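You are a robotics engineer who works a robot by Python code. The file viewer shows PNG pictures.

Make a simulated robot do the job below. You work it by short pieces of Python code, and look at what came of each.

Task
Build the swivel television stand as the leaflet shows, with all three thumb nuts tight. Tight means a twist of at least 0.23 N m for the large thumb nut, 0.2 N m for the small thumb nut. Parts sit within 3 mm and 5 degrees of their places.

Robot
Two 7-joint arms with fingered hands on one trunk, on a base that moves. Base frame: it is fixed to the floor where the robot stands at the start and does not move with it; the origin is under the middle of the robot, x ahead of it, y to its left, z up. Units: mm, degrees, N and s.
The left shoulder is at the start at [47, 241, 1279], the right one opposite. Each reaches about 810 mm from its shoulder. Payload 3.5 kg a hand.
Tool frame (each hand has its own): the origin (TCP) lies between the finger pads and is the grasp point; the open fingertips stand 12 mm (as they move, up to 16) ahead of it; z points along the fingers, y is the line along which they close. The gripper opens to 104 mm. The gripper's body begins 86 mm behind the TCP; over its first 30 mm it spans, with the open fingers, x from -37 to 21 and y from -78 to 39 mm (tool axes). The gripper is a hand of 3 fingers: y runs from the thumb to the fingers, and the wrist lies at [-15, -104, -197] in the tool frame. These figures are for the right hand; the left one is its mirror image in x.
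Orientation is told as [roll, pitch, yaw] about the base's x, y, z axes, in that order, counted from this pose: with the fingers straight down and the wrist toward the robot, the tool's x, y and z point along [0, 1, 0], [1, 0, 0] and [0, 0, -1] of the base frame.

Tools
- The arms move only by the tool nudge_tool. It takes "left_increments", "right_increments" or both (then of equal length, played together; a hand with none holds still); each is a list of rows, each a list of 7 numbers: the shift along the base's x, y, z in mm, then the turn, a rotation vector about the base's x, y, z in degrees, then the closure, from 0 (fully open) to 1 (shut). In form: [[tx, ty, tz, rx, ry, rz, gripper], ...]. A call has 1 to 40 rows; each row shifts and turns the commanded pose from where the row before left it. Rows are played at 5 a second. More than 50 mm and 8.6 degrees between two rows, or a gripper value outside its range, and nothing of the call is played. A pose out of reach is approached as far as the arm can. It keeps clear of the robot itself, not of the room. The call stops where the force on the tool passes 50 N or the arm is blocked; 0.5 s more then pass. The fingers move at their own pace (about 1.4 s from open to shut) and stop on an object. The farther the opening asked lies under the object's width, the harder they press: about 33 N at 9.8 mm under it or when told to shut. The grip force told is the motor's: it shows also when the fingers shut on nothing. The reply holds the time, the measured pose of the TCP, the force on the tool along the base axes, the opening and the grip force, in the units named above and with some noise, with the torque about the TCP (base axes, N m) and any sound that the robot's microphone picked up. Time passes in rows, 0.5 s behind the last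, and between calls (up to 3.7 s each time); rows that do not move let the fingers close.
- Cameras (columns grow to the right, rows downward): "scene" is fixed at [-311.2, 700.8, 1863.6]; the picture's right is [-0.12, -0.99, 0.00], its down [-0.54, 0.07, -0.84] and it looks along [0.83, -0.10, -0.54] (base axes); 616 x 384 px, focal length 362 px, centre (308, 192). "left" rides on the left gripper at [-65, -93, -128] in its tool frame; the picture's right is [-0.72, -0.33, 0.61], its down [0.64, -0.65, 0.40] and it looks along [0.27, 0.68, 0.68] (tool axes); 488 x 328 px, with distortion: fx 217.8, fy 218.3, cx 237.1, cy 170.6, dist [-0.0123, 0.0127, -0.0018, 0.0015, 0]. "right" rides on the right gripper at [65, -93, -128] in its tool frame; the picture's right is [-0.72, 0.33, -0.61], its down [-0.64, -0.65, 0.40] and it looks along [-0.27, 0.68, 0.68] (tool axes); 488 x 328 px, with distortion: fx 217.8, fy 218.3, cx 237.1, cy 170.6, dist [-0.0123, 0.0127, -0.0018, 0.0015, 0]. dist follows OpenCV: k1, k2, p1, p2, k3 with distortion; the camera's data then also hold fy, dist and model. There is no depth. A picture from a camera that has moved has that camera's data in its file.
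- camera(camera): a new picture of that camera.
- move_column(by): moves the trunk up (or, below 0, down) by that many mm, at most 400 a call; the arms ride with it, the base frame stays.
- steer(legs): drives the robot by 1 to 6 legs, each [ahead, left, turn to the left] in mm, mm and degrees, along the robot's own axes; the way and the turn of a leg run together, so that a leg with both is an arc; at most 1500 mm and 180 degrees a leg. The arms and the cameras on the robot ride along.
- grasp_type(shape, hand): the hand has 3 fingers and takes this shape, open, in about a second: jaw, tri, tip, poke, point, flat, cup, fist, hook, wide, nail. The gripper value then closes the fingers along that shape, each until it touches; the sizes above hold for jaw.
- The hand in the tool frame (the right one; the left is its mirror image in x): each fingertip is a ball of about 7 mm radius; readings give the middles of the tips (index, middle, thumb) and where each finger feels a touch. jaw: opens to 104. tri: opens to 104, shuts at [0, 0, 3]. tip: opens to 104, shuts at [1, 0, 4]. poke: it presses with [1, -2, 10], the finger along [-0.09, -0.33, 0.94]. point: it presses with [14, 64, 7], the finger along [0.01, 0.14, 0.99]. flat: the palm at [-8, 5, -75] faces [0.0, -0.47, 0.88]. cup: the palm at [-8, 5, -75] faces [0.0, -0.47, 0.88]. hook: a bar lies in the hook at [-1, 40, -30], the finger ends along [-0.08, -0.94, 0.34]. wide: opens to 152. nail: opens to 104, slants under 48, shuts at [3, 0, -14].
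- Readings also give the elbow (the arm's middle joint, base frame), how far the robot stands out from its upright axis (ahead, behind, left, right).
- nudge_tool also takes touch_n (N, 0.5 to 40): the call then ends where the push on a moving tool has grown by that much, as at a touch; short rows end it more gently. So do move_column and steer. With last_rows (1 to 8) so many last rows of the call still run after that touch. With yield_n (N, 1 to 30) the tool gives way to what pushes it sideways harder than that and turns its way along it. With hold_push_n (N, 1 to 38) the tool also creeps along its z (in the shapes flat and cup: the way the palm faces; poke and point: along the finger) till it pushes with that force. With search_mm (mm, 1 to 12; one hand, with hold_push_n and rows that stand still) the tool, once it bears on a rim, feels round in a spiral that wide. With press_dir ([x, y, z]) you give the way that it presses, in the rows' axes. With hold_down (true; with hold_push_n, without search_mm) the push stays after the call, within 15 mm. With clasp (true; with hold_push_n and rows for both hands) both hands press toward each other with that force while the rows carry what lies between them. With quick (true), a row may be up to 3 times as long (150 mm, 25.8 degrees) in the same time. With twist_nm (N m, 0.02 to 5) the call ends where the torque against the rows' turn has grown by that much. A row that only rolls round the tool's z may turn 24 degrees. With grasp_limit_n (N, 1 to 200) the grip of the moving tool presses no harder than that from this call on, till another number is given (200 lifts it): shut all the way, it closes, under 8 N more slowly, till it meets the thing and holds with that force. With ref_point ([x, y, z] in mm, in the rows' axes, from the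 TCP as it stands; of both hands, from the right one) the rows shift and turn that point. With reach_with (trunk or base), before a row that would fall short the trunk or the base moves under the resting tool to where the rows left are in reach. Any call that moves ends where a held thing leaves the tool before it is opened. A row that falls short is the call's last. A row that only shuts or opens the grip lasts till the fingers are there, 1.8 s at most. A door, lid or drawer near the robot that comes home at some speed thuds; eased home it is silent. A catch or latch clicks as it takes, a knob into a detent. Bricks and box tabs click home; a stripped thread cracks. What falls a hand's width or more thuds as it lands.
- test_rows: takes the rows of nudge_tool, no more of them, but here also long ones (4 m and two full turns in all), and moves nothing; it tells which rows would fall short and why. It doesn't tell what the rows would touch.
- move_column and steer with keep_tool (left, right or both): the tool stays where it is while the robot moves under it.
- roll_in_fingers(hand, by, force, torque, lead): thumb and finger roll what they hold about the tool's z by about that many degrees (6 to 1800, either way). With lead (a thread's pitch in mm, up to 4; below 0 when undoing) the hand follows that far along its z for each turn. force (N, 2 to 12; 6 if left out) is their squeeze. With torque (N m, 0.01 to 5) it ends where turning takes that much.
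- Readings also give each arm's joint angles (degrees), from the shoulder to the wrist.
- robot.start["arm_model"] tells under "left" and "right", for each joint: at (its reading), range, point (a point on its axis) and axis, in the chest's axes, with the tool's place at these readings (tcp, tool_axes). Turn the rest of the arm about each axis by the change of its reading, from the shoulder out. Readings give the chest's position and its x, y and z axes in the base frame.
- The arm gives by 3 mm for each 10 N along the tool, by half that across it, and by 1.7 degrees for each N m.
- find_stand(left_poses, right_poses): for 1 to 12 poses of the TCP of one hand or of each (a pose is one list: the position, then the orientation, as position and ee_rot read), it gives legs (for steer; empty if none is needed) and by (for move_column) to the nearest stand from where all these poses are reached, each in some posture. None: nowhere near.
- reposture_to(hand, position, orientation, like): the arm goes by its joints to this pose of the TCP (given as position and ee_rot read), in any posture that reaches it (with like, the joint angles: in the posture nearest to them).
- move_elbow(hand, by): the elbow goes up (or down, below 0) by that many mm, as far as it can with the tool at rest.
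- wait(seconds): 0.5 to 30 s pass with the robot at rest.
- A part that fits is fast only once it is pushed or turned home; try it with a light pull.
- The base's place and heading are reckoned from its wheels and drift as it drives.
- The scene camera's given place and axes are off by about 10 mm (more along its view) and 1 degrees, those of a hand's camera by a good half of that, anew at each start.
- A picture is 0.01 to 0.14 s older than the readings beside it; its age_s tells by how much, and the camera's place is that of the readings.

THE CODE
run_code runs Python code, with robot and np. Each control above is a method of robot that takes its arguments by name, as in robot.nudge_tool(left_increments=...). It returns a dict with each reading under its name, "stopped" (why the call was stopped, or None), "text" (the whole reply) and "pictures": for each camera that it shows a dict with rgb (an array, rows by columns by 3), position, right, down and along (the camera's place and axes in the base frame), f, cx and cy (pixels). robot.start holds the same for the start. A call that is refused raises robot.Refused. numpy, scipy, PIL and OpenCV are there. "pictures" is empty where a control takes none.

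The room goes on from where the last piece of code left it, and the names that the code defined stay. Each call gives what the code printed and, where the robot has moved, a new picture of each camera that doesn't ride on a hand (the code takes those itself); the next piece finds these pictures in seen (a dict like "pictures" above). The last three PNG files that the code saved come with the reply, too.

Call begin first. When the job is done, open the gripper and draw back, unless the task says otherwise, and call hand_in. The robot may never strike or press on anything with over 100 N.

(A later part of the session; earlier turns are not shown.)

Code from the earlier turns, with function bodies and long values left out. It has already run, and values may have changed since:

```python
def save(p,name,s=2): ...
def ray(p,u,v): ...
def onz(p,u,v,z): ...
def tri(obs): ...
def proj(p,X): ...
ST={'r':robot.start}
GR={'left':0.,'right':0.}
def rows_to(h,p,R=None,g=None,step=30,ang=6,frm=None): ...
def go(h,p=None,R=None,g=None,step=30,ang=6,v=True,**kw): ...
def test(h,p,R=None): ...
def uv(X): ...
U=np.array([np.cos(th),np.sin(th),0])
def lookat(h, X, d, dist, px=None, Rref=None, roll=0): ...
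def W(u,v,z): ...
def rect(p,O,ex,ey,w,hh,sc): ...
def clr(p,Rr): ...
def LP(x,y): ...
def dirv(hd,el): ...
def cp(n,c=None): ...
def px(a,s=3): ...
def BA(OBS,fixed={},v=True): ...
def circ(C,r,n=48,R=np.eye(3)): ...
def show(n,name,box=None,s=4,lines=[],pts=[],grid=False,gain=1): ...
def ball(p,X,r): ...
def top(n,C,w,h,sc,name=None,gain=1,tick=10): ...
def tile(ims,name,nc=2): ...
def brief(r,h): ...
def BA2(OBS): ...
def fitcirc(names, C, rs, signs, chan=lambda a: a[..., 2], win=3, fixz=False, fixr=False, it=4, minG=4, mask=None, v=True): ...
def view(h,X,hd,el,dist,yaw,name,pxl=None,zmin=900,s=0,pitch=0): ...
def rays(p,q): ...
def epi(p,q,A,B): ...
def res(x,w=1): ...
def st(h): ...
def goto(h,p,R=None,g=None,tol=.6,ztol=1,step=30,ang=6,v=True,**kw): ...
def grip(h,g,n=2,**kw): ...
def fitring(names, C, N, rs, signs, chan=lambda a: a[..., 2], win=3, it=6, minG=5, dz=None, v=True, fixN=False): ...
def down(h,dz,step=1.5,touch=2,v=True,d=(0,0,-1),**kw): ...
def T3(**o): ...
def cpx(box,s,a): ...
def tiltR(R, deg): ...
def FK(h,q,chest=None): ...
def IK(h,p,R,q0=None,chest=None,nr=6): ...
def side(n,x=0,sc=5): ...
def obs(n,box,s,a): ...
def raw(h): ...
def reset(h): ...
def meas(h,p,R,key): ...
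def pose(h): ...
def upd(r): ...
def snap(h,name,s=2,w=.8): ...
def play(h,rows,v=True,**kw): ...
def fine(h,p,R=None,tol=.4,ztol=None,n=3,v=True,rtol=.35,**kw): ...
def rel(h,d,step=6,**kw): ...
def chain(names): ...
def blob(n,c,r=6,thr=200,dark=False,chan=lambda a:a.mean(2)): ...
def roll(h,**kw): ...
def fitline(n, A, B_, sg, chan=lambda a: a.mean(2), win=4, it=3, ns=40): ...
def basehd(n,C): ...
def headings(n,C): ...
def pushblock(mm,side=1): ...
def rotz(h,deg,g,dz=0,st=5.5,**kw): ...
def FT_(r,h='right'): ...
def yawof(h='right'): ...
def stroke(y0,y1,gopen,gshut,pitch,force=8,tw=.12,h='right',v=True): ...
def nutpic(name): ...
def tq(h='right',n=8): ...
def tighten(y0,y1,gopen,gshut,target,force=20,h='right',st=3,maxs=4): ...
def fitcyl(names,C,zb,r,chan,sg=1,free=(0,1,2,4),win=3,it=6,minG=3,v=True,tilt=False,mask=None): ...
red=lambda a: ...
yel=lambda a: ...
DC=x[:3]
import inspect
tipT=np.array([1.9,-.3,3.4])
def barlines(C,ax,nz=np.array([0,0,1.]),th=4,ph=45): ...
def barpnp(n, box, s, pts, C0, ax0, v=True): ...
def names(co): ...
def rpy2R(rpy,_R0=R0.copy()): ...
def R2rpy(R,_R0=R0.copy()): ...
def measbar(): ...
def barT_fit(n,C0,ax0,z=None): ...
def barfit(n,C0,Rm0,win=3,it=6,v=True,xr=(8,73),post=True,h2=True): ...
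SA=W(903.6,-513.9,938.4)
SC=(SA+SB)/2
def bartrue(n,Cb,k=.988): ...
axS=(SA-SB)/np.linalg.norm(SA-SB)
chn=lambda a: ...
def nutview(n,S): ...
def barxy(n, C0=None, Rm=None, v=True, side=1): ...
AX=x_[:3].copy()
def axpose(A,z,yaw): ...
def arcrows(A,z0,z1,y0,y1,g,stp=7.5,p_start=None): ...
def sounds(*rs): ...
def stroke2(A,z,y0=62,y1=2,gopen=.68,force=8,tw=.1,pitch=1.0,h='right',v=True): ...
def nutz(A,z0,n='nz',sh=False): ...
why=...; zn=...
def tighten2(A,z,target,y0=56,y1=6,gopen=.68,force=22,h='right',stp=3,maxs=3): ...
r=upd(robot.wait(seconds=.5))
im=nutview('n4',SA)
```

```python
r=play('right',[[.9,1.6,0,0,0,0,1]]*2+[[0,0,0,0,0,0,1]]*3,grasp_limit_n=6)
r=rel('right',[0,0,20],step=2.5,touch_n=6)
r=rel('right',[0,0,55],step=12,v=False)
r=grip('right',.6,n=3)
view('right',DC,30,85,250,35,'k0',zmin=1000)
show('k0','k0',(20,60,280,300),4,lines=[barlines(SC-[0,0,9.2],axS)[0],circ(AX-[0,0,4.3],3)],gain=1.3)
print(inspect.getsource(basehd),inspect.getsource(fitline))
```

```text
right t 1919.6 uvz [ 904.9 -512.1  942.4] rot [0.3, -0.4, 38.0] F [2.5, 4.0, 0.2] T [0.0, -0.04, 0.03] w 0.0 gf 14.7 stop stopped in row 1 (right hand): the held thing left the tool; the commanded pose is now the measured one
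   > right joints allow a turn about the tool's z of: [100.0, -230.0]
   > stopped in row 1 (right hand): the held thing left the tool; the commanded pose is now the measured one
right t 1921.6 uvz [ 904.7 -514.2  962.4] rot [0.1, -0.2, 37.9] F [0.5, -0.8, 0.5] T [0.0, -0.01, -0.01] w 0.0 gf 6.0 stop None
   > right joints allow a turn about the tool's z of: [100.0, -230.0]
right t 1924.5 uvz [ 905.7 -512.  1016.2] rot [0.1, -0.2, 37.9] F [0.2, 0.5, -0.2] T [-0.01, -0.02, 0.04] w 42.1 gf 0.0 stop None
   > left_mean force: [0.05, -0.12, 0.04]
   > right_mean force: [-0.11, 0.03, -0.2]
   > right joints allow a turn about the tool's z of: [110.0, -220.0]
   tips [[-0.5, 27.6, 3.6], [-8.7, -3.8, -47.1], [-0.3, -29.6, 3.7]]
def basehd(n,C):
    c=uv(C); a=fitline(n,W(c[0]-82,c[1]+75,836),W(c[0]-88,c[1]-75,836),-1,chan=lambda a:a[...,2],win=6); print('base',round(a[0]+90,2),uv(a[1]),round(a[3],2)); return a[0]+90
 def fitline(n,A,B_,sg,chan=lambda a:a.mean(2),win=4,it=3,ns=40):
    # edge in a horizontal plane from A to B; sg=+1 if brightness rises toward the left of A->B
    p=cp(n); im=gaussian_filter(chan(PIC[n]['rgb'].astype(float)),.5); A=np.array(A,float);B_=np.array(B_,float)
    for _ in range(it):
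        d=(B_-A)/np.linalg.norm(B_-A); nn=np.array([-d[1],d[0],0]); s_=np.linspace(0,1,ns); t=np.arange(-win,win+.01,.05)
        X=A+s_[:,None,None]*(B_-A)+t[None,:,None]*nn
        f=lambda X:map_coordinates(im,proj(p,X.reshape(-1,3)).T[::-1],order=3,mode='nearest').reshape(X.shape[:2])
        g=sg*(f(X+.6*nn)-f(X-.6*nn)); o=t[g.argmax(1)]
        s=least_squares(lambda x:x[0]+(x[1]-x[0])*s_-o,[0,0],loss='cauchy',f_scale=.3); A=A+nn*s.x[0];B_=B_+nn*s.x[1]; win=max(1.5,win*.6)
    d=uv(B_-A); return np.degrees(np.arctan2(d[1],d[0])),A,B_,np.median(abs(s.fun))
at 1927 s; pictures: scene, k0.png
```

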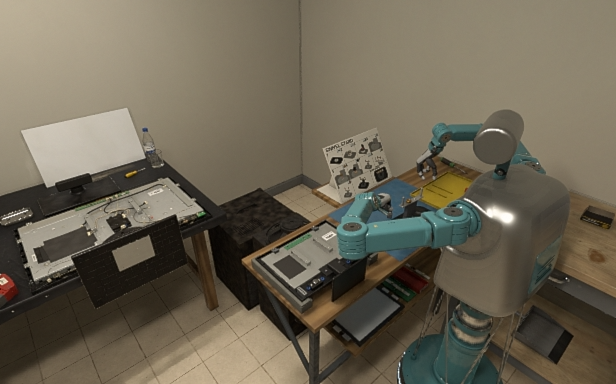

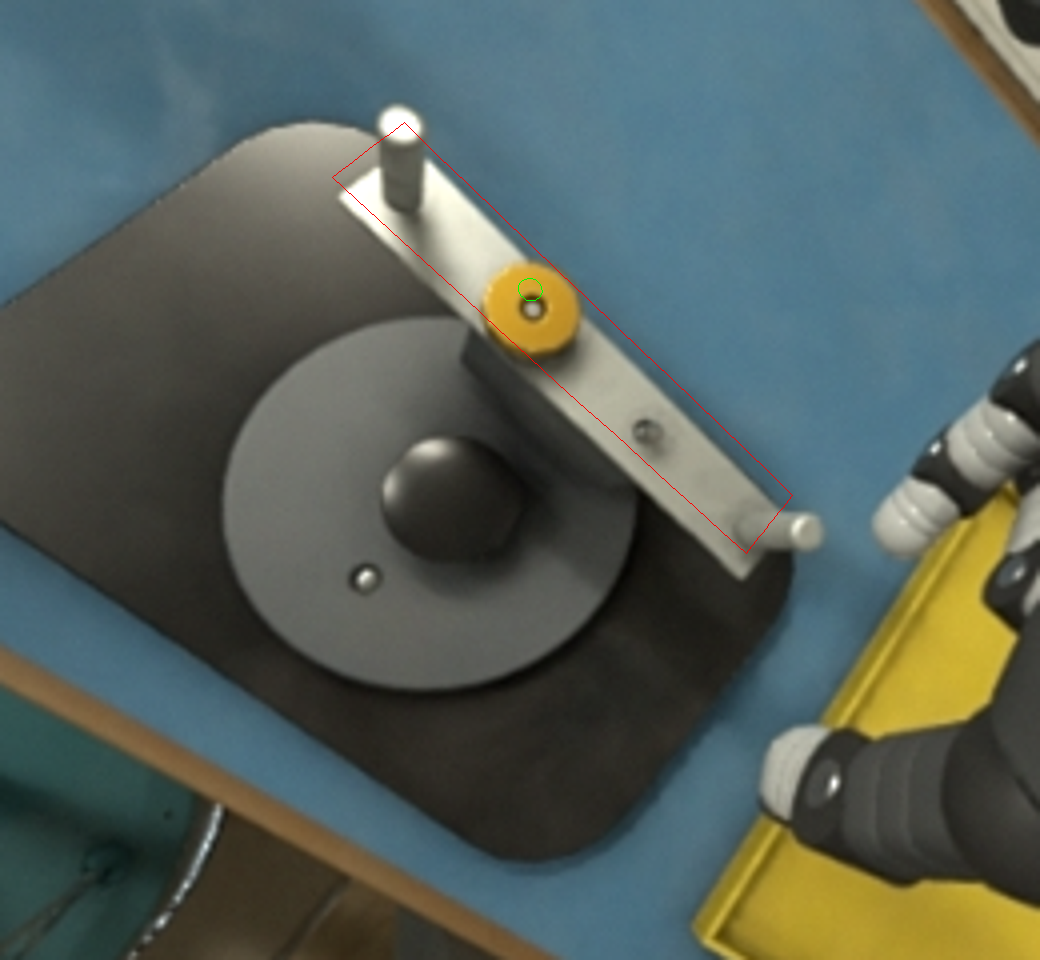

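```python
def survey(A0,views=True):
    global DC
    if views:
        view('right',A0,30,80,200,35,'k1',zmin=1000)
        view('right',A0,0,55,190,35,'k2',zmin=995)
        view('right',A0,70,55,190,70,'k3',zmin=995)
        view('right',DC,30,85,250,35,'k0',zmin=1000)
    x=fitcirc(['k0'],np.r_[DC[:2],848.7],[60],[-1],chan=lambda a:a.mean(2),win=5,it=6,fixz=True,mask=lambda n,q,e:(e@U)<.2)
    DC=x[:3].copy(); a=basehd('k0',DC); return a
print(uv(onz(cp('k0'),*cpx((20,60),4,(533,309)),939)),uv(onz(cp('k0'),*cpx((20,60),4,(648,431)),938.4)),uv(onz(cp('k0'),*cpx((20,60),4,(455,492)),868)))
A0=W(897.5,-518,941.2); DC=W(851.5,-538.5,848.7)
hb=survey(A0)
x_=fitcirc(['k0','k1','k2','k3'],A0,[11.9],[1],chan=lambda a:a[...,2]-a[...,0]*.8,win=4,it=6,mask=lambda n,q,e:np.ones(len(e),bool) if n in('k0','k1') else (e@(A0-cp(n)['position']))>0)
ims=[]
for n in ['k0','k1','k2','k3']:
    q=proj(cp(n),x_[:3])[0].astype(int); ims.append(show(n,None,(q[0]-30,q[1]-30,q[0]+70,q[1]+70),7,lines=[circ(x_[:3],3.1),circ(x_[:3],x_[3]),circ(DC,60)],gain=1.2))
tile(ims,'k',2)
```

```text
[ 899.6 -518.8  939. ] [ 893.9 -563.4  938.4] [ 853.6 -536.7  868. ]
circle [ 851.  -536.7  848.7] r [64.5] n 42 med 0.02
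base -3.86 [ 771.1 -461.8  836. ] 0.06
circle [ 898.9 -517.9  940. ] r [12.3] n 216 med 0.2
at 1936 s; pictures: scene, k.png
```

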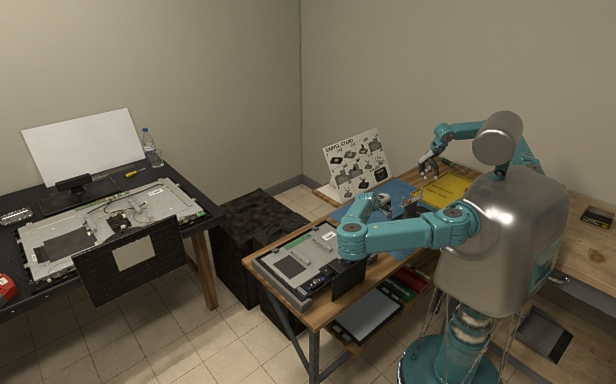

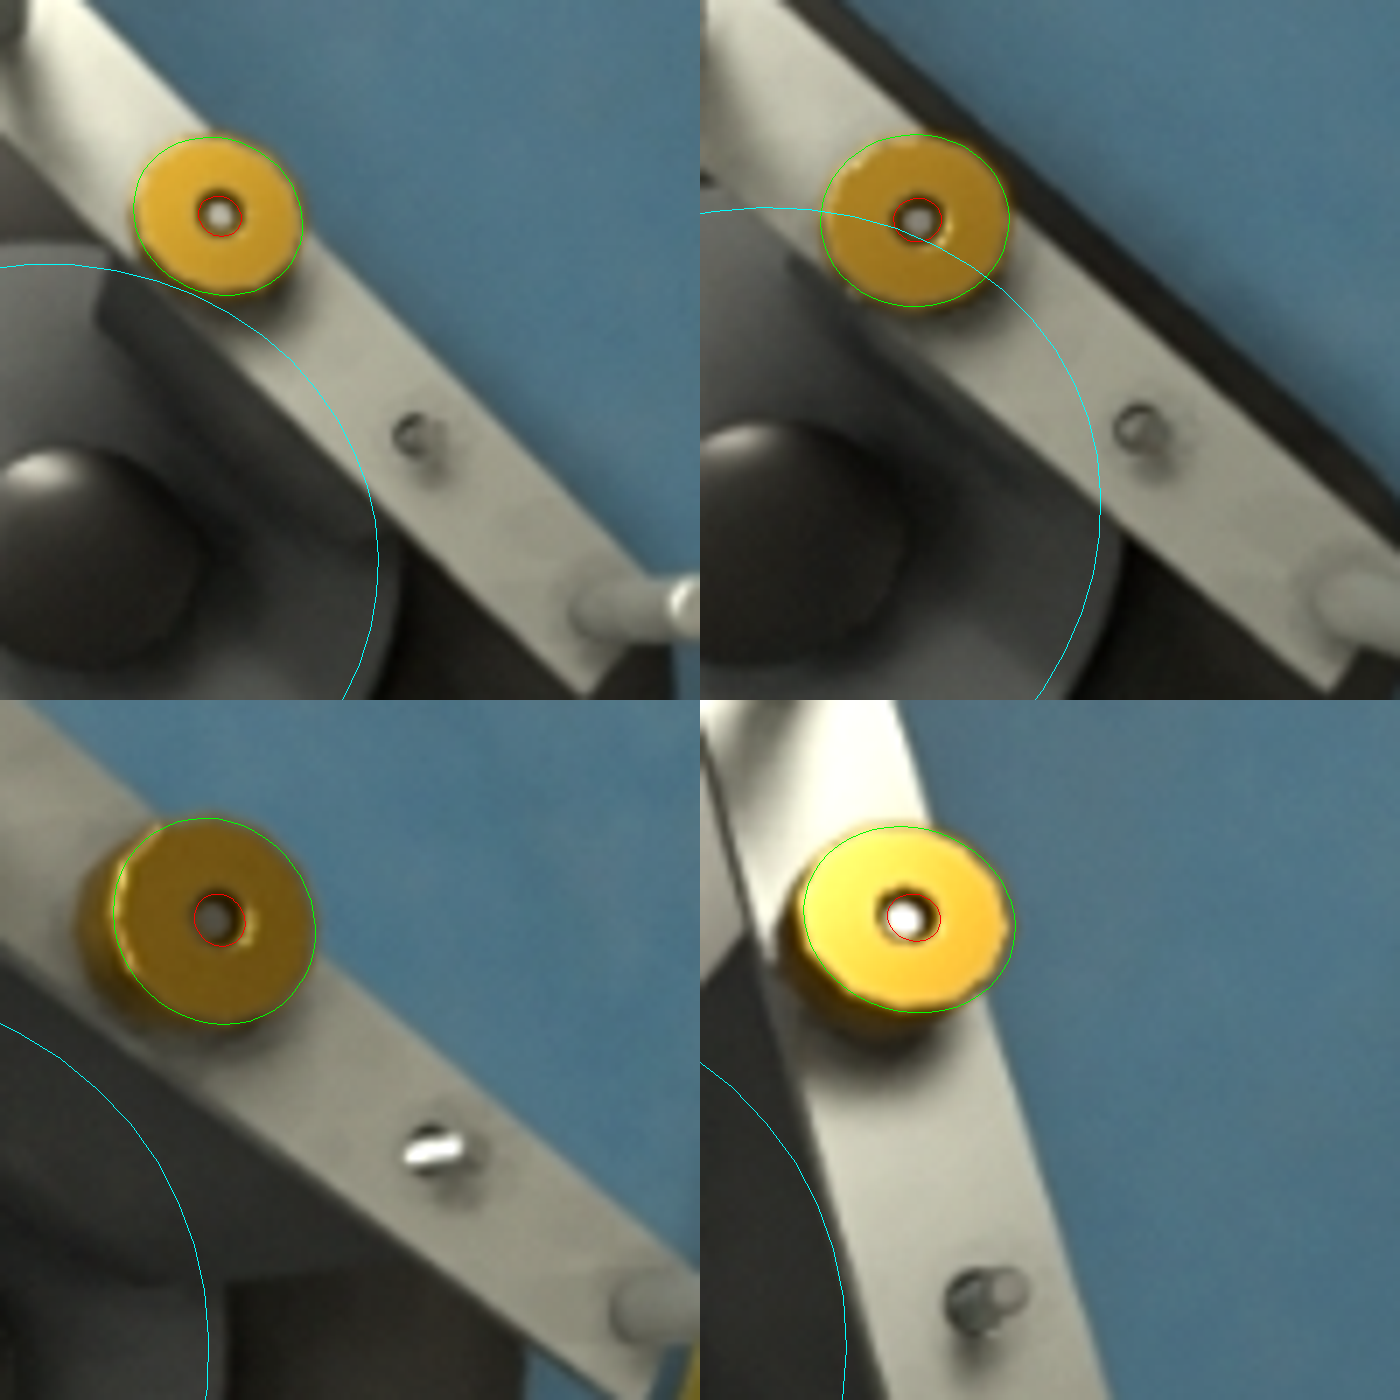

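```python
AX=x_[:3].copy()
def barhd(n,A):
    c=uv(A); a=fitline(n,W(c[0]+14.5,c[1]+28,929.2),W(c[0]+5,c[1]-85,929.2),-1,chan=lambda a:a[...,0]-a[...,2],win=5)
    return a
def tighten2(A,z,target,y0=52,y1=10,gopen=.66,force=24,h='right',stp=3,maxs=3):
    log=[]
    for k in range(maxs):
        play(h,[[0,0,0,0,0,0,gopen]]*2,v=False)
        p,R=pose(h); y=yawof(h)
        if abs(y-y0)>1:
            r=play(h,arcrows(A,z,z,y,y0,gopen,p_start=p),touch_n=4,v=False)
            if r['stopped']: print('STOP',r['stopped']); return log
        T0,F0=tq(h,10); nutz(A,A[2])
        fine(h,*axpose(A,z,y0),tol=.5,ztol=.6,n=1,v=False,rtol=.6)
        r=play(h,[[0,0,0,0,0,0,1]]*5,grasp_limit_n=force,v=False); print('closed',uv(pose(h)[0]),FT_(r),r.get(h+'_touch'),r[h+'_fingertips'][::2]); w0=r[h+'_grip_width']
        y=y0
        while y-stp>=y1:
            r=play(h,[[0,0,0,0,0,-stp/2,1]]*2,v=False); y-=stp; T,F=tq(h,4); t=T[2]-T0[2]; log.append(t); s=ST['r']
            print(s[h+'_ee_rot'][2],'Tz %.3f'%t,pose(h)[1].T@F,s[h+'_grip_force'],s[h+'_grip_width'],(s.get(h+'_touch') or [])[::2],s[h+'_fingertips'][::2],sounds(r))
            if np.linalg.norm(F[:2])>5.5 or s[h+'_grip_width']<w0-2.5: print('side force high or slipping'); play(h,[[0,0,0,0,0,0,gopen]]*2,v=False); return log
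            if t>target or r['stopped']:
                T,F=tq(h,14); print('hold Tz %.3f (zero %.3f)'%(T[2]-T0[2],T0[2]))
                if T[2]-T0[2]>target-.015 or r['stopped']: play(h,[[0,0,0,0,0,0,gopen]]*2,v=False); return log
    play(h,[[0,0,0,0,0,0,gopen]]*2,v=False); return log
go('right',AX+[0,0,80],rpy2R([0,0,45]),.66,v=False)
goto('right',*axpose(AX,962,45),step=12,v=False)
goto('right',*axpose(AX,939,45),step=4,tol=.4,ztol=.5,touch_n=3)
lg=tighten2(AX,938.8,.265,maxs=1)
```

```text
right t 1942.1 uvz [ 900.6 -518.5  939.4] rot [0.0, -0.1, 44.8] F [0.2, 0.5, 0.1] T [0.01, -0.01, 0.02] w 37.7 gf 0.2 stop None
   > right joints allow a turn about the tool's z of: [110.0, -220.0]
   fine 1 err [ 0.2 -0.1  0.1]
   nut top z 939.6, off axis -1.2
closed [ 899.9 -518.4  938.9] F [-0.44, -1.06, 0.1] T [-0.02, -0.03, -0.06] w 15.0 gf 23.8 [[1.9, 9.7, 4.1], None, [0.1, -12.7, 3.1]] [[0.7, 14.1, 4.4], [-0.4, -17.6, 2.6]]
48.9 Tz 0.009 [-0.3 -3.9  0.1] 23.9 14.7 [[0.7, 10.4, 4.2], [0.4, -12.9, 2.7]] [[0.7, 14.1, 4.4], [-0.4, -17.1, 2.7]] []
46.1 Tz 0.081 [-1.2 -4.4 -0.1] 24.2 14.6 [[1.0, 9.2, 3.8], [0.1, -13.1, 2.4]] [[0.7, 14.1, 4.4], [-1.0, -19.0, 3.6]] []
43.3 Tz 0.123 [-1.6 -3.  -0. ] 23.7 14.8 [[0.9, 10.5, 4.0], [0.1, -13.0, 3.2]] [[0.7, 14.1, 4.4], [-0.8, -16.5, 2.9]] []
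40.3 Tz 0.191 [-2.6 -3.  -0. ] 24.2 14.9 [[2.6, 10.0, 3.9], [1.7, -13.0, 3.3]] [[1.9, 13.2, 5.2], [-0.2, -16.9, 3.2]] []
37.2 Tz 0.183 [-2.9 -1.4 -0.1] 24.1 15.0 [[1.7, 10.8, 4.1], [1.5, -13.2, 3.0]] [[1.9, 13.2, 5.2], [1.7, -16.6, 3.0]] []
34.6 Tz 0.236 [-2.9 -1.2  0. ] 24.0 15.0 [[2.0, 10.6, 4.2], [2.5, -12.8, 2.8]] [[1.9, 13.2, 5.2], [1.7, -16.6, 3.0]] []
31.5 Tz 0.231 [-2.6 -2.3  0. ] 24.0 14.6 [[0.0, 10.0, 3.8], [2.6, -12.7, 3.1]] [[0.0, 13.5, 3.5], [2.0, -17.7, 2.4]] []
28.2 Tz 0.151 [-2.9 -2.  -0.3] 23.6 14.9 [[1.6, 9.2, 4.6], [2.2, -12.8, 3.0]] [[2.0, 14.8, 4.1], [2.0, -16.6, 2.9]] []
25.4 Tz 0.169 [-2.6 -1.2 -0.5] 23.3 14.9 [[1.3, 10.7, 3.6], [0.4, -13.1, 2.4]] [[2.0, 14.8, 4.1], [1.3, -17.2, 3.0]] []
22.6 Tz 0.236 [ 0.1 -1.2  0.1] 23.9 14.9 [[0.2, 10.5, 4.0], [1.0, -12.8, 2.6]] [[1.1, 14.2, 4.1], [-0.5, -17.6, 3.0]] []
19.4 Tz 0.261 [-0.5  0.2 -0. ] 24.3 14.9 [[0.5, 11.0, 3.4], [0.8, -13.3, 2.6]] [[1.1, 14.2, 4.1], [-0.5, -17.6, 3.0]] []
16.3 Tz 0.264 [-0.2  0.4 -0.2] 24.1 14.9 [[0.1, 10.8, 3.7], [0.7, -12.6, 3.2]] [[1.1, 14.2, 4.1], [-0.5, -17.6, 3.0]] []
13.5 Tz 0.296 [-0.3  0.3 -0. ] 24.2 14.9 [[0.7, 11.9, 3.7], [1.0, -12.4, 2.6]] [[1.1, 14.2, 4.1], [-0.5, -17.6, 3.0]] []
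hold Tz 0.080 (zero 0.004)
10.1 Tz -0.017 [ 0.1  2.9 -1.8] 23.8 1.1 [] [[2.0, 4.7, 3.2], [11.3, 6.1, -1.1]] []
side force high or slipping
at 1998 s; pictures: scene
```

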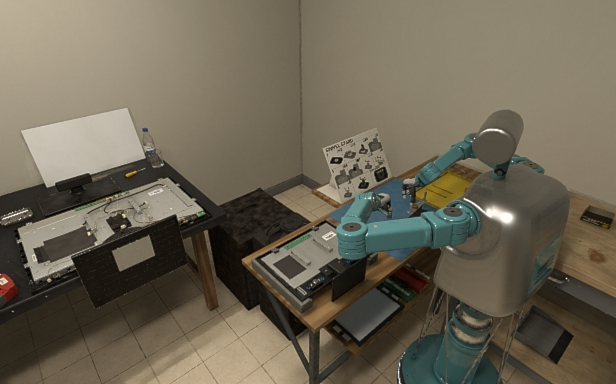

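```python
r=upd(robot.wait(seconds=.5)); brief(r,'right'); print(r['right_fingertips'])
im=nutview('n4',SA); snap('left','l0',0); tile([im,show('l0',None,(215,80,320,176),8,gain=1.3)],'k',2)
```

```text
right t 1999.6 uvz [ 899.2 -516.7  938. ] rot [-0.1, 0.2, 9.7] F [0.3, 0.6, -0.6] T [0.0, 0.0, -0.02] w 38.6 gf 0.1 stop None
   > left_mean force: [-0.29, 0.2, 0.35]
   > right_mean force: [0.94, 2.68, 0.83]
   > right_touch: [-, -, [-7.1, -38.7, -1.7]]
[[0.1, 23.9, 4.4], [-9.1, -3.6, -48.4], [-3.8, -28.5, 2.5]]
at 2000 s; pictures: scene, k.png
```

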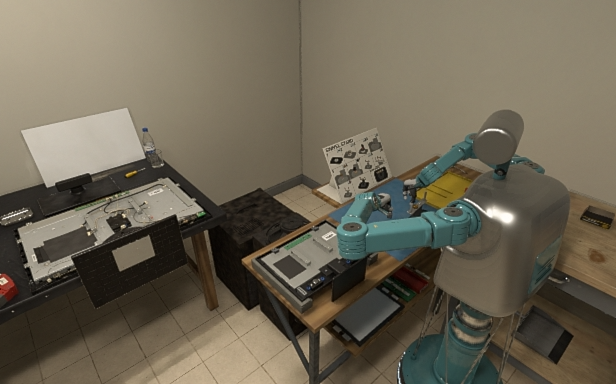

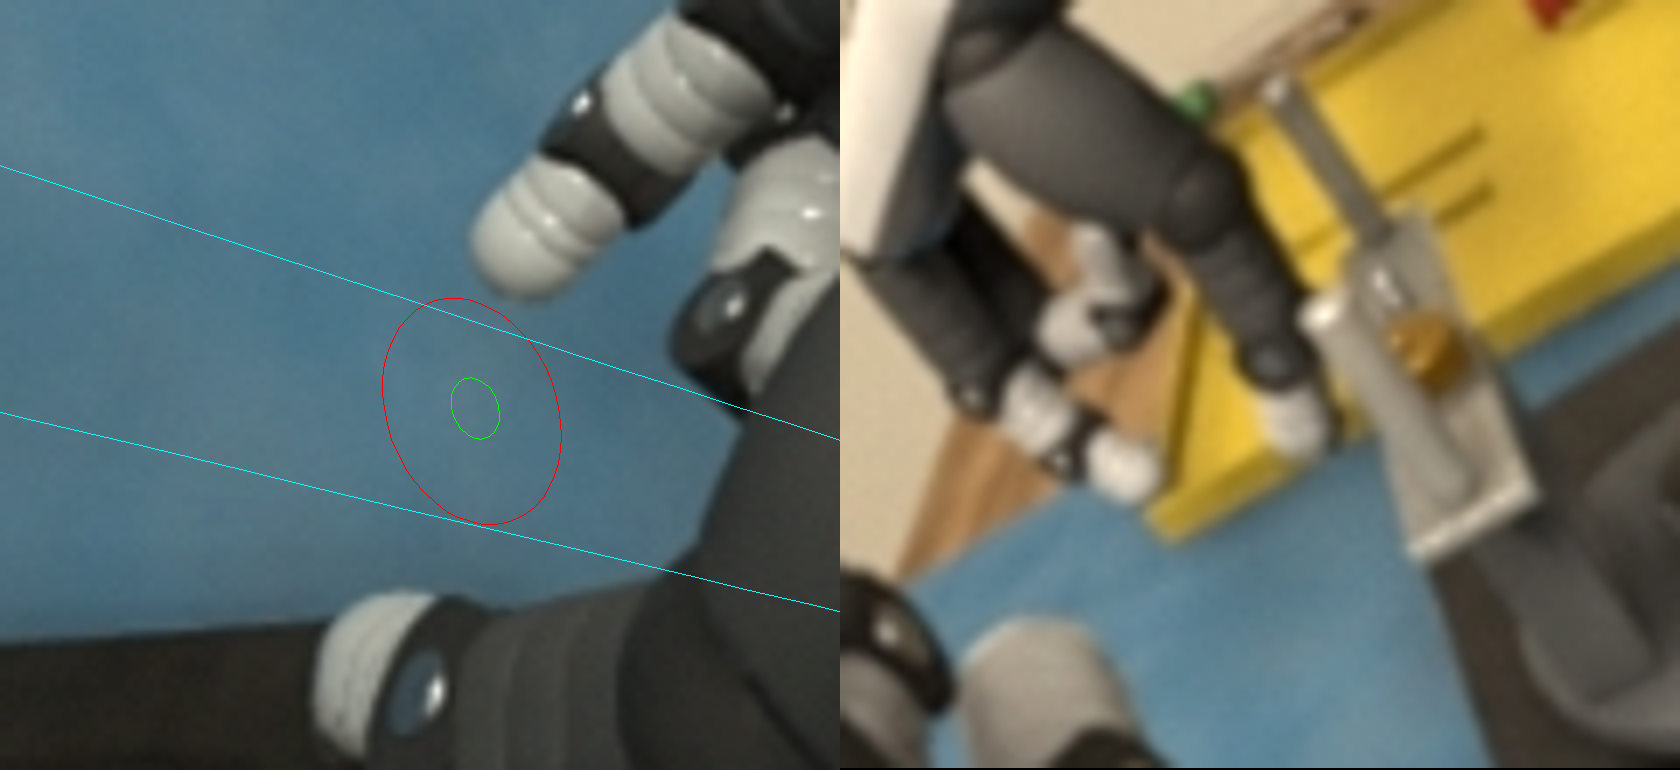

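```python
r=rel('right',U*10,step=3,touch_n=5)
r=rel('right',[0,0,85],step=10,touch_n=6)
view('right',W(815,-535,850),30,85,270,35,'k0',zmin=1005,s=2)
snap('left','l0',2)
top('k0',W(830,-535,836),320,260,3,'kt',gain=1.3)
```

```text
right t 2001.6 uvz [ 909.2 -519.2  938.7] rot [0.0, 0.0, 9.9] F [-0.8, -0.5, -0.6] T [-0.02, -0.04, 0.01] w 36.6 gf 0.0 stop None
   > right joints allow a turn about the tool's z of: [80.0, -80.0]
right t 2005.4 uvz [ 911.4 -518.3 1023.5] rot [0.1, 0.0, 9.8] F [-0.7, -0.1, 1.0] T [0.0, 0.0, 0.02] w 36.6 gf 0.2 stop None
   > right joints allow a turn about the tool's z of: [110.0, -250.0]
at 2009 s; pictures: scene, k0.png, l0.png, kt.png
```

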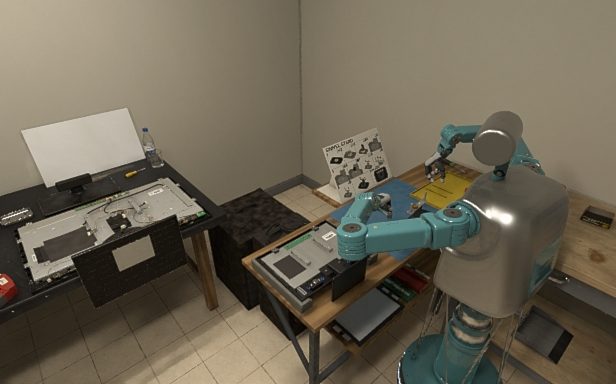

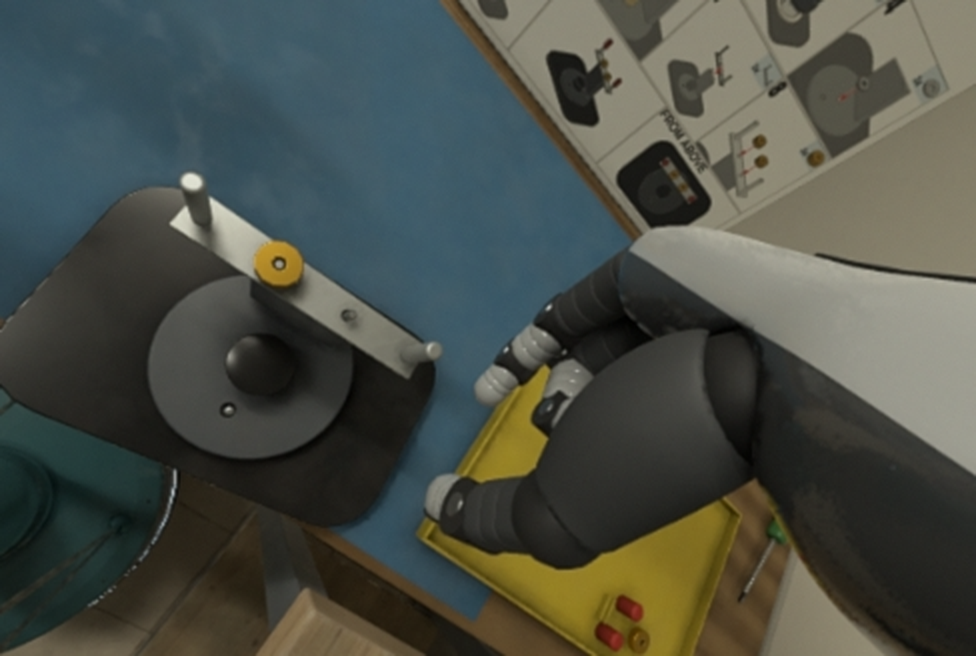

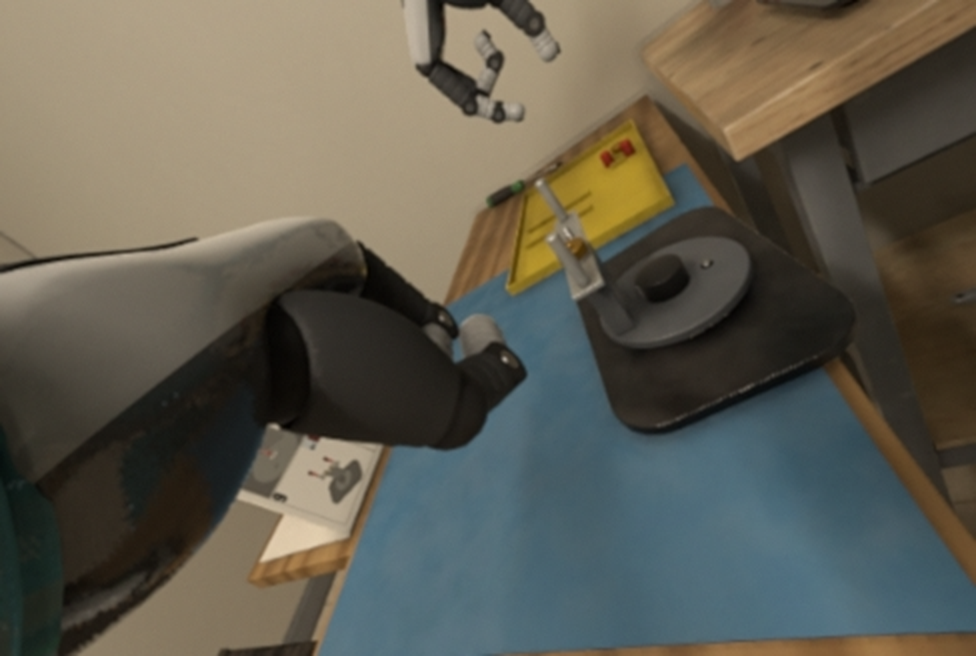

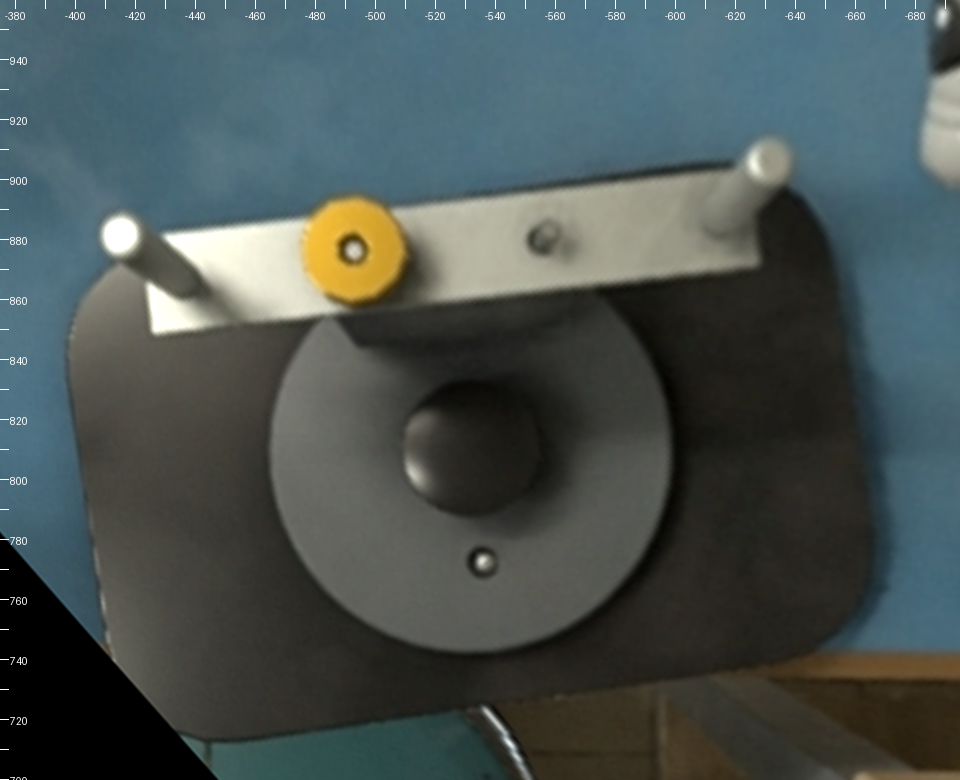

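```python
def survey2(n,C,hd0):
    x=fitcirc([n],np.r_[C[:2],848.7],[64.5],[-1],chan=lambda a:a.mean(2),win=5,it=6,fixz=True,fixr=True,mask=lambda n,q,e:(e@U)<.3)
    C=x[:3].copy(); h=np.radians(35+hd0); a=np.array([np.cos(h),np.sin(h),0]); b=np.array([-a[1],a[0],0]); c0=np.r_[C[:2],0]
    L1=fitline(n,c0-85*a+75*b+[0,0,836],c0-85*a-75*b+[0,0,836],-1,chan=lambda a:a[...,2],win=5)
    L2=fitline(n,c0+58.5*a+70*b+[0,0,929.2],c0+58.5*a-70*b+[0,0,929.2],-1,chan=lambda a:a[...,0],win=4)
    L3=fitline(n,c0+34.5*a+70*b+[0,0,929.2],c0+34.5*a-70*b+[0,0,929.2],1,chan=lambda a:a[...,0],win=4)
    print('base %.2f (%.2f)  bar far %.2f (%.2f) near %.2f (%.2f)'%(L1[0]+90,L1[3],L2[0]+90,L2[3],L3[0]+90,L3[3]))
    return C,L1[0]+90,(L2[0]+L3[0])/2+90,[np.linspace(L[1],L[2],20) for L in (L1,L2,L3)]+[circ(C,64.5)]
DC,hb,hn,Ls=survey2('k0',W(809,-531.5,848.7),6)
show('k0','k0',(0,70,240,280),4,lines=Ls,gain=1.3)
```

```text
circle [ 809.2 -531.6  848.7] r [64.5] n 45 med 0.02
base 8.26 (0.10)  bar far 6.56 (0.05) near 6.30 (0.07)
at 2009 s; pictures: k0.png
```

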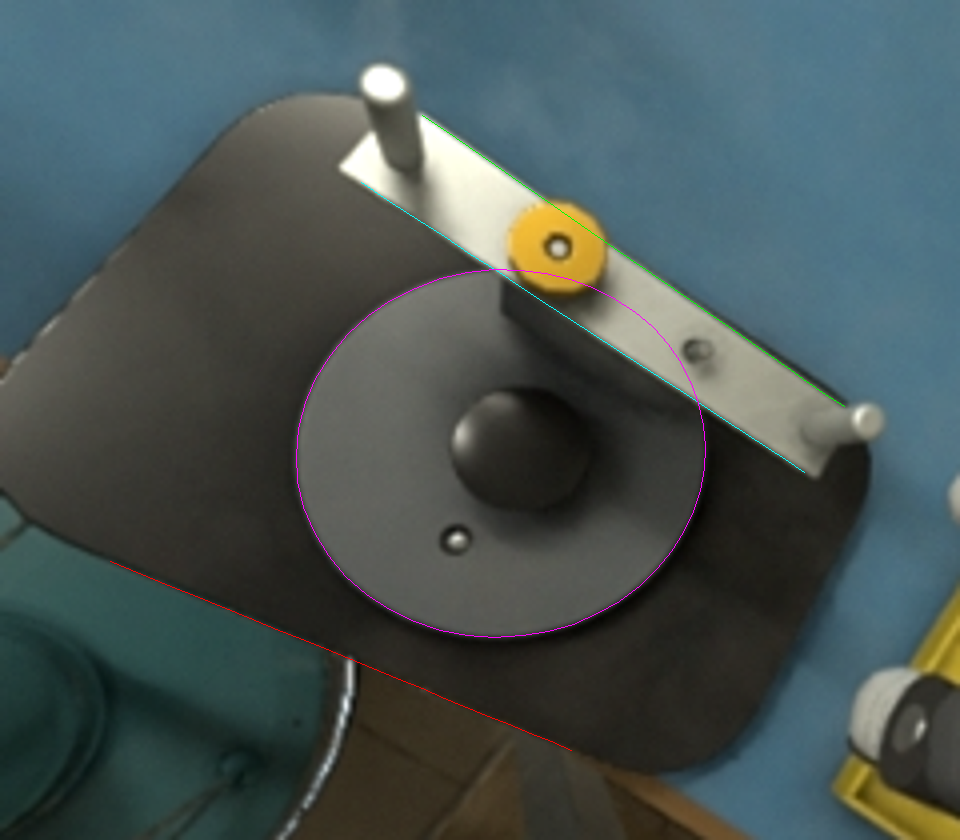

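```python
Rt=rpy2R([0,0,40])
r=grip('right',.45,n=3); thT=np.array(r['right_fingertips'][2]); thT=np.array([0,thT[1],2.8])
hh=np.radians(35+hn); a_=np.array([np.cos(hh),np.sin(hh),0]); b_=np.array([-a_[1],a_[0],0])
Pt=np.r_[DC[:2],0]+a_*(38-7-11)-b_*2
goto('right',Pt+[0,0,1010]-Rt@thT,Rt,v=False)
goto('right',Pt+[0,0,960]-Rt@thT,Rt,step=10,touch_n=4,v=False)
goto('right',Pt+[0,0,908]-Rt@thT,Rt,step=5,touch_n=3)
snap('left','l0',0); snap('right','n4',0,w=0)
tile([show('l0',None,(215,60,385,210),5,gain=1.3),show('n4',None,(130,130,300,280),5,gain=1.3)],'k',2)
```

```text
right t 2009.7 uvz [ 826.1 -603.7 1045.5] rot [-2.4, 23.6, 34.3] F [0.1, -0.2, -0.7] T [0.01, 0.03, -0.03] w 56.5 gf 0.1 stop None
   > left_mean force: [0.21, -0.24, -0.03]
   > right_mean force: [0.31, 0.24, 0.21]
   > right joints allow a turn about the tool's z of: [140.0, -180.0]
   tips [[-0.2, 35.9, 4.2], [-9.1, -3.6, -48.4], [0.8, -37.0, 3.4]]
right t 2018.0 uvz [ 866.  -527.3  911.4] rot [0.1, 0.3, 40.0] F [0.9, 0.2, -0.8] T [0.01, 0.02, 0.01] w 56.5 gf 0.1 stop None
   > right joints allow a turn about the tool's z of: [90.0, -60.0]
   fine 1 err [-0.   0.3  0.2]
at 2019 s; pictures: scene, k.png
```

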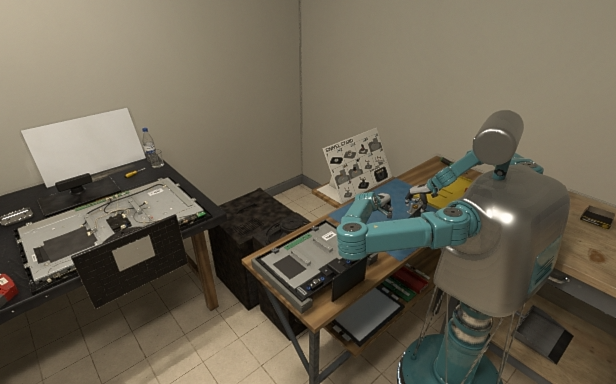

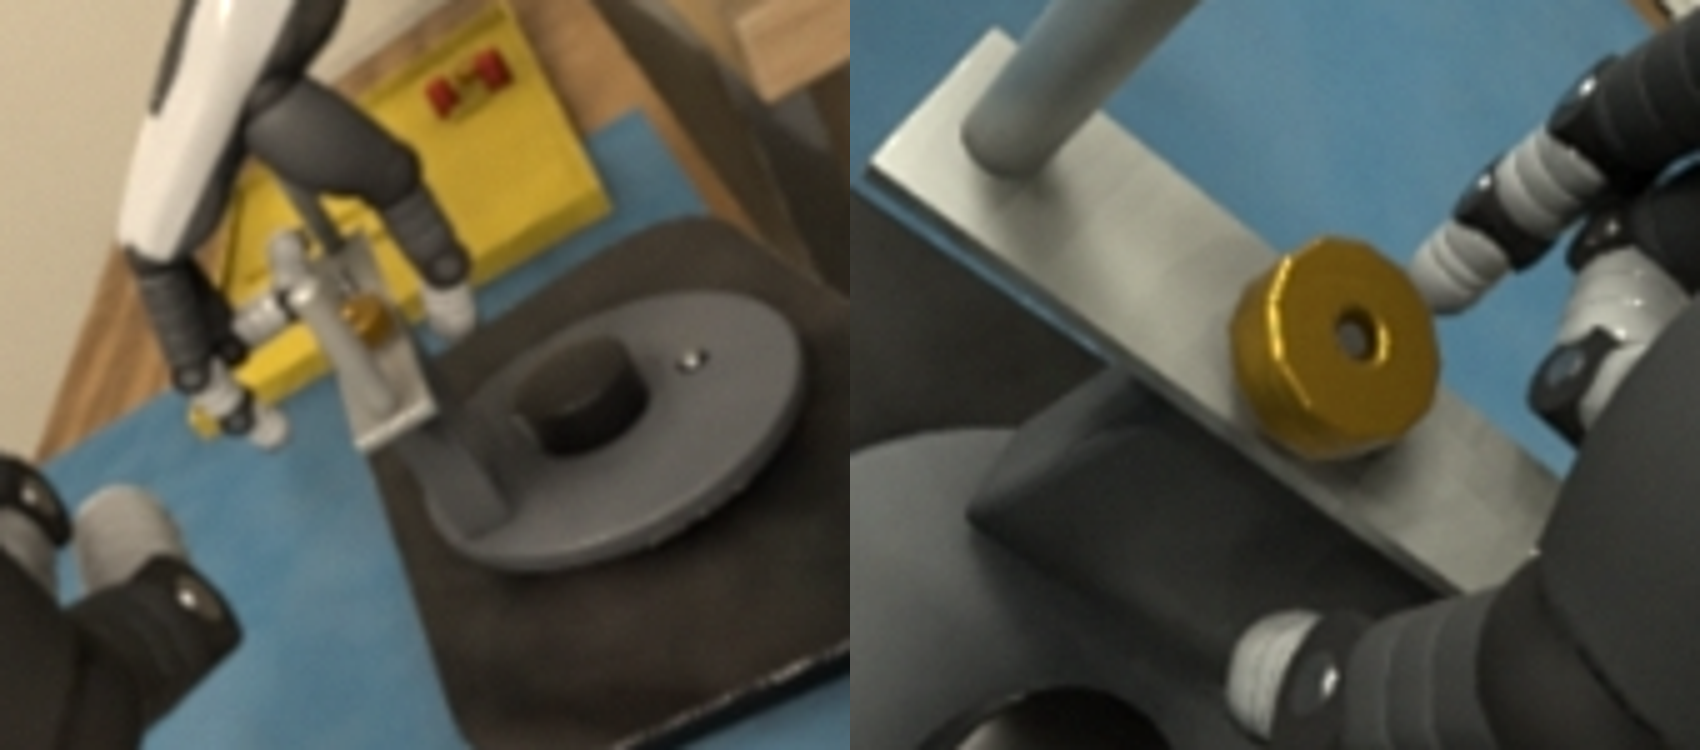

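```python
dpush=(W(48,-4,0)-W(0,0,0)); dpush/=np.linalg.norm(dpush)
for k in range(4):
    r=rel('right',dpush*16,step=2,touch_n=16,v=False); print(uv(pose('right')[0]),uv(np.array(r['right_force'])),r.get('right_touch'),r['right_fingertips'][2],r['stopped'],sounds(r))
    if r['stopped']: break
rel('right',-dpush*12,step=3,v=False)
snap('left','l0',0); snap('right','n4',0,w=0)
tile([show('l0',None,(215,60,385,210),5,gain=1.3),show('n4',None,(130,130,300,280),5,gain=1.3)],'k',2)
```

```text
[ 881.3 -529.2  911.3] [-6.7 -0.7  0.6] [None, None, [0.5, -35.4, 4.0]] [0.2, -41.3, 2.2] None []
[ 896.7 -530.4  911.5] [-8.9 -1.5  0.4] [None, None, [-0.8, -29.9, 3.3]] [0.0, -35.1, 3.0] None []
[ 907.9 -530.4  909.8] [-12.1  -0.9   0.8] [None, None, [0.1, -32.2, 3.0]] [-0.5, -38.2, 3.0] None []
[ 923.8 -531.8  909.7] [-11.5  -0.5   0.9] [None, None, [2.0, -31.7, 2.8]] [0.9, -37.1, 2.5] None []
at 2029 s; pictures: scene, k.png
```

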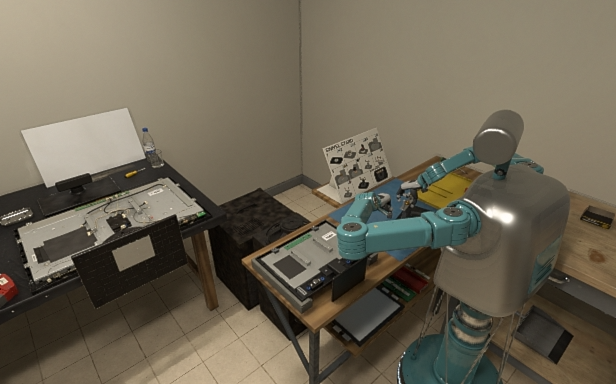

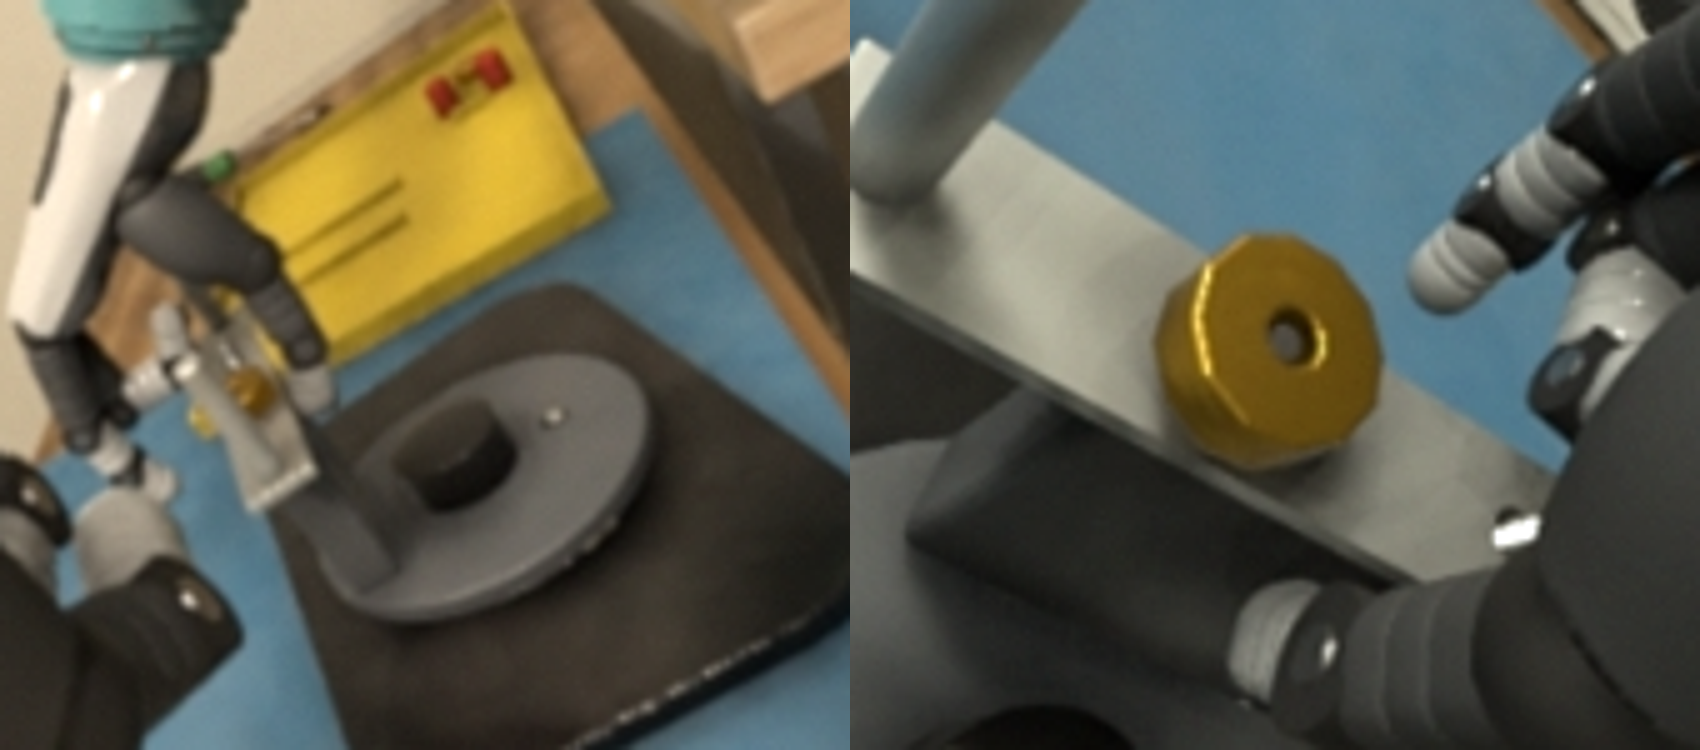

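```python
rel('right',-dpush*4,step=3,v=False)
r=rel('right',[0,0,110],step=8,touch_n=5)
view('right',W(858,-530,850),30,85,270,35,'k0',zmin=1005)
top('k0',W(858,-535,836),340,280,3,'kt',gain=1.3)
```

```text
right t 2034.7 uvz [ 913.6 -531.8 1022.1] rot [0.1, -0.1, 39.9] F [-0.9, -1.0, -0.2] T [0.01, 0.03, 0.01] w 56.5 gf 0.0 stop None
   > right joints allow a turn about the tool's z of: [140.0, -220.0]
at 2037 s; pictures: scene, kt.png
```

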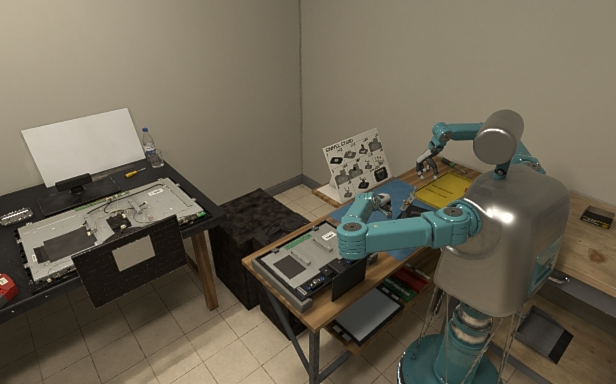

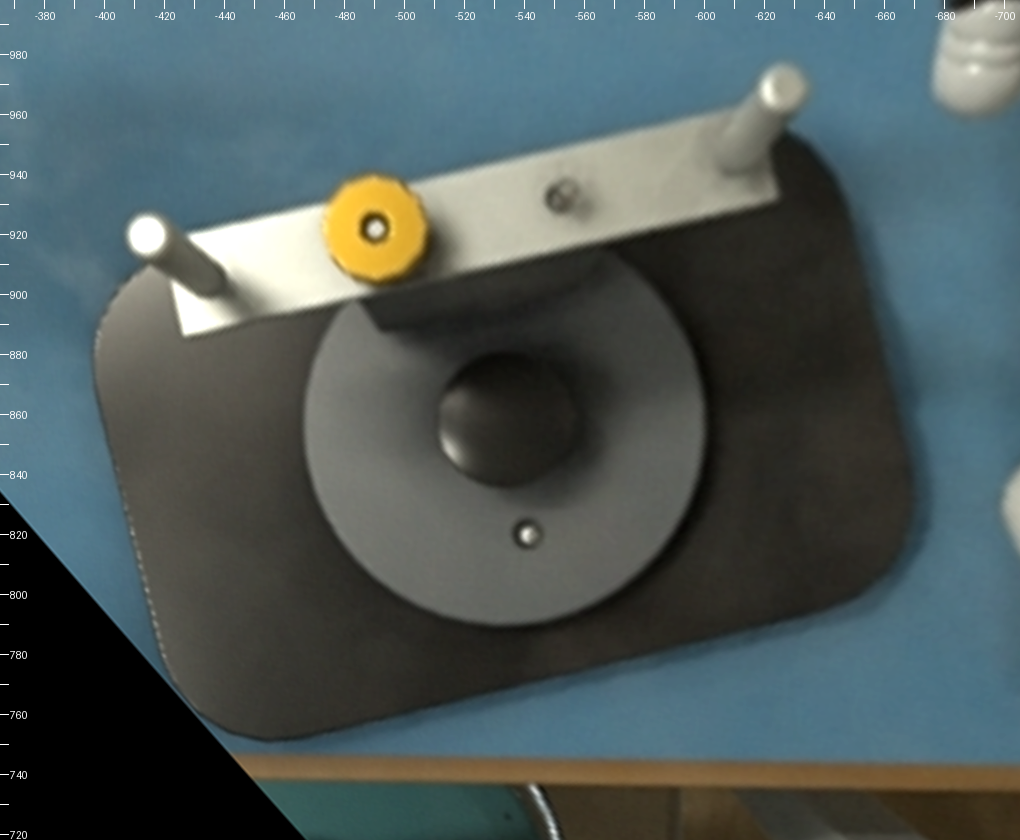

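```python
DC,hb,hn,Ls=survey2('k0',W(857,-533.3,848.7),13.5)
upd(robot.grasp_type(shape='poke',hand='right')); GR['right']=0
hh=np.radians(35+hb); a_=np.array([np.cos(hh),np.sin(hh),0]); b_=np.array([-a_[1],a_[0],0])
Rq=rpy2R([0,0,122])
Pt=np.r_[DC[:2],0]-a_*(85+15)+b_*76; print(uv(Pt))
test('right',Pt+[0,0,1020],Rq)
goto('right',W(860,-540,1030),rpy2R([0,0,90]),tol=3,ztol=3,v=False)
goto('right',Pt+[0,0,980]-Rq@tipT,Rq,tol=2,ztol=2)
print(ST['r']['right_joint angles'],uv(np.array(ST['r']['right_elbow'])))
```

```text
circle [ 856.  -532.7  848.7] r [64.5] n 45 med 0.08
base 13.78 (0.12)  bar far 13.10 (0.05) near 12.81 (0.05)
[ 740.8 -482.7    0. ]
every row is in reach
right fingertips at the last pose, as now bent (base frame): [[880.0, 32.0, 1017.0], [893.0, 32.0, 1065.0], [874.0, 26.0, 1059.0]]
right t 2043.4 uvz [ 742.3 -482.8  982. ] rot [0.0, -0.2, 122.2] F [-0.6, 0.4, -0.5] T [-0.02, -0.02, 0.0] w 0.0 gf 0.1 stop None
   > right joints allow a turn about the tool's z of: [10.0, -200.0]
   fine 0 err [-0.4 -0.3 -1.3]
[91.8, 54.2, -88.7, 138.0, 90.3, -53.5, -8.3] [ 679.3 -858.5 1183.4]
at 2043 s; pictures: scene
```

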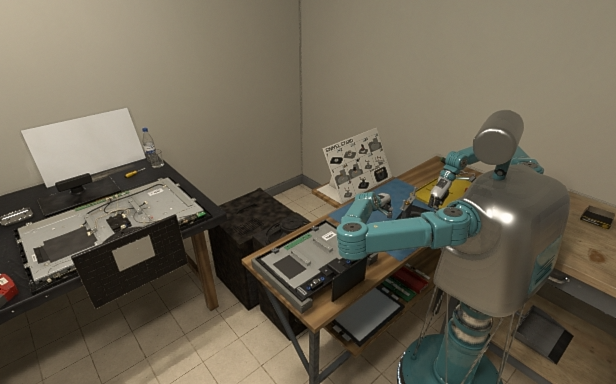

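```python
goto('right',Pt+[0,0,870]-Rq@tipT,Rq,tol=1,ztol=1,step=12,touch_n=5,v=False)
goto('right',Pt+[0,0,832.8]-Rq@tipT,Rq,tol=1,ztol=.5,step=4,touch_n=3)
print(ST['r']['right_joint angles'],uv(np.array(ST['r']['right_elbow'])))
snap('right','n4',2); snap('left','l0',2)
```

```text
right t 2051.1 uvz [ 743.6 -481.9  836.2] rot [0.3, 0.1, 122.0] F [0.5, -0.5, -0.2] T [-0.01, 0.02, -0.02] w 0.0 gf 0.0 stop None
   > right joints allow a turn about the tool's z of: [80.0, -220.0]
   fine 0 err [0.4 0.3 0. ]
[73.4, 50.3, -100.2, 126.9, 68.2, -41.1, -13.2] [ 675.5 -845.  1108.3]
at 2053 s; pictures: scene, n4.png, l0.png
```

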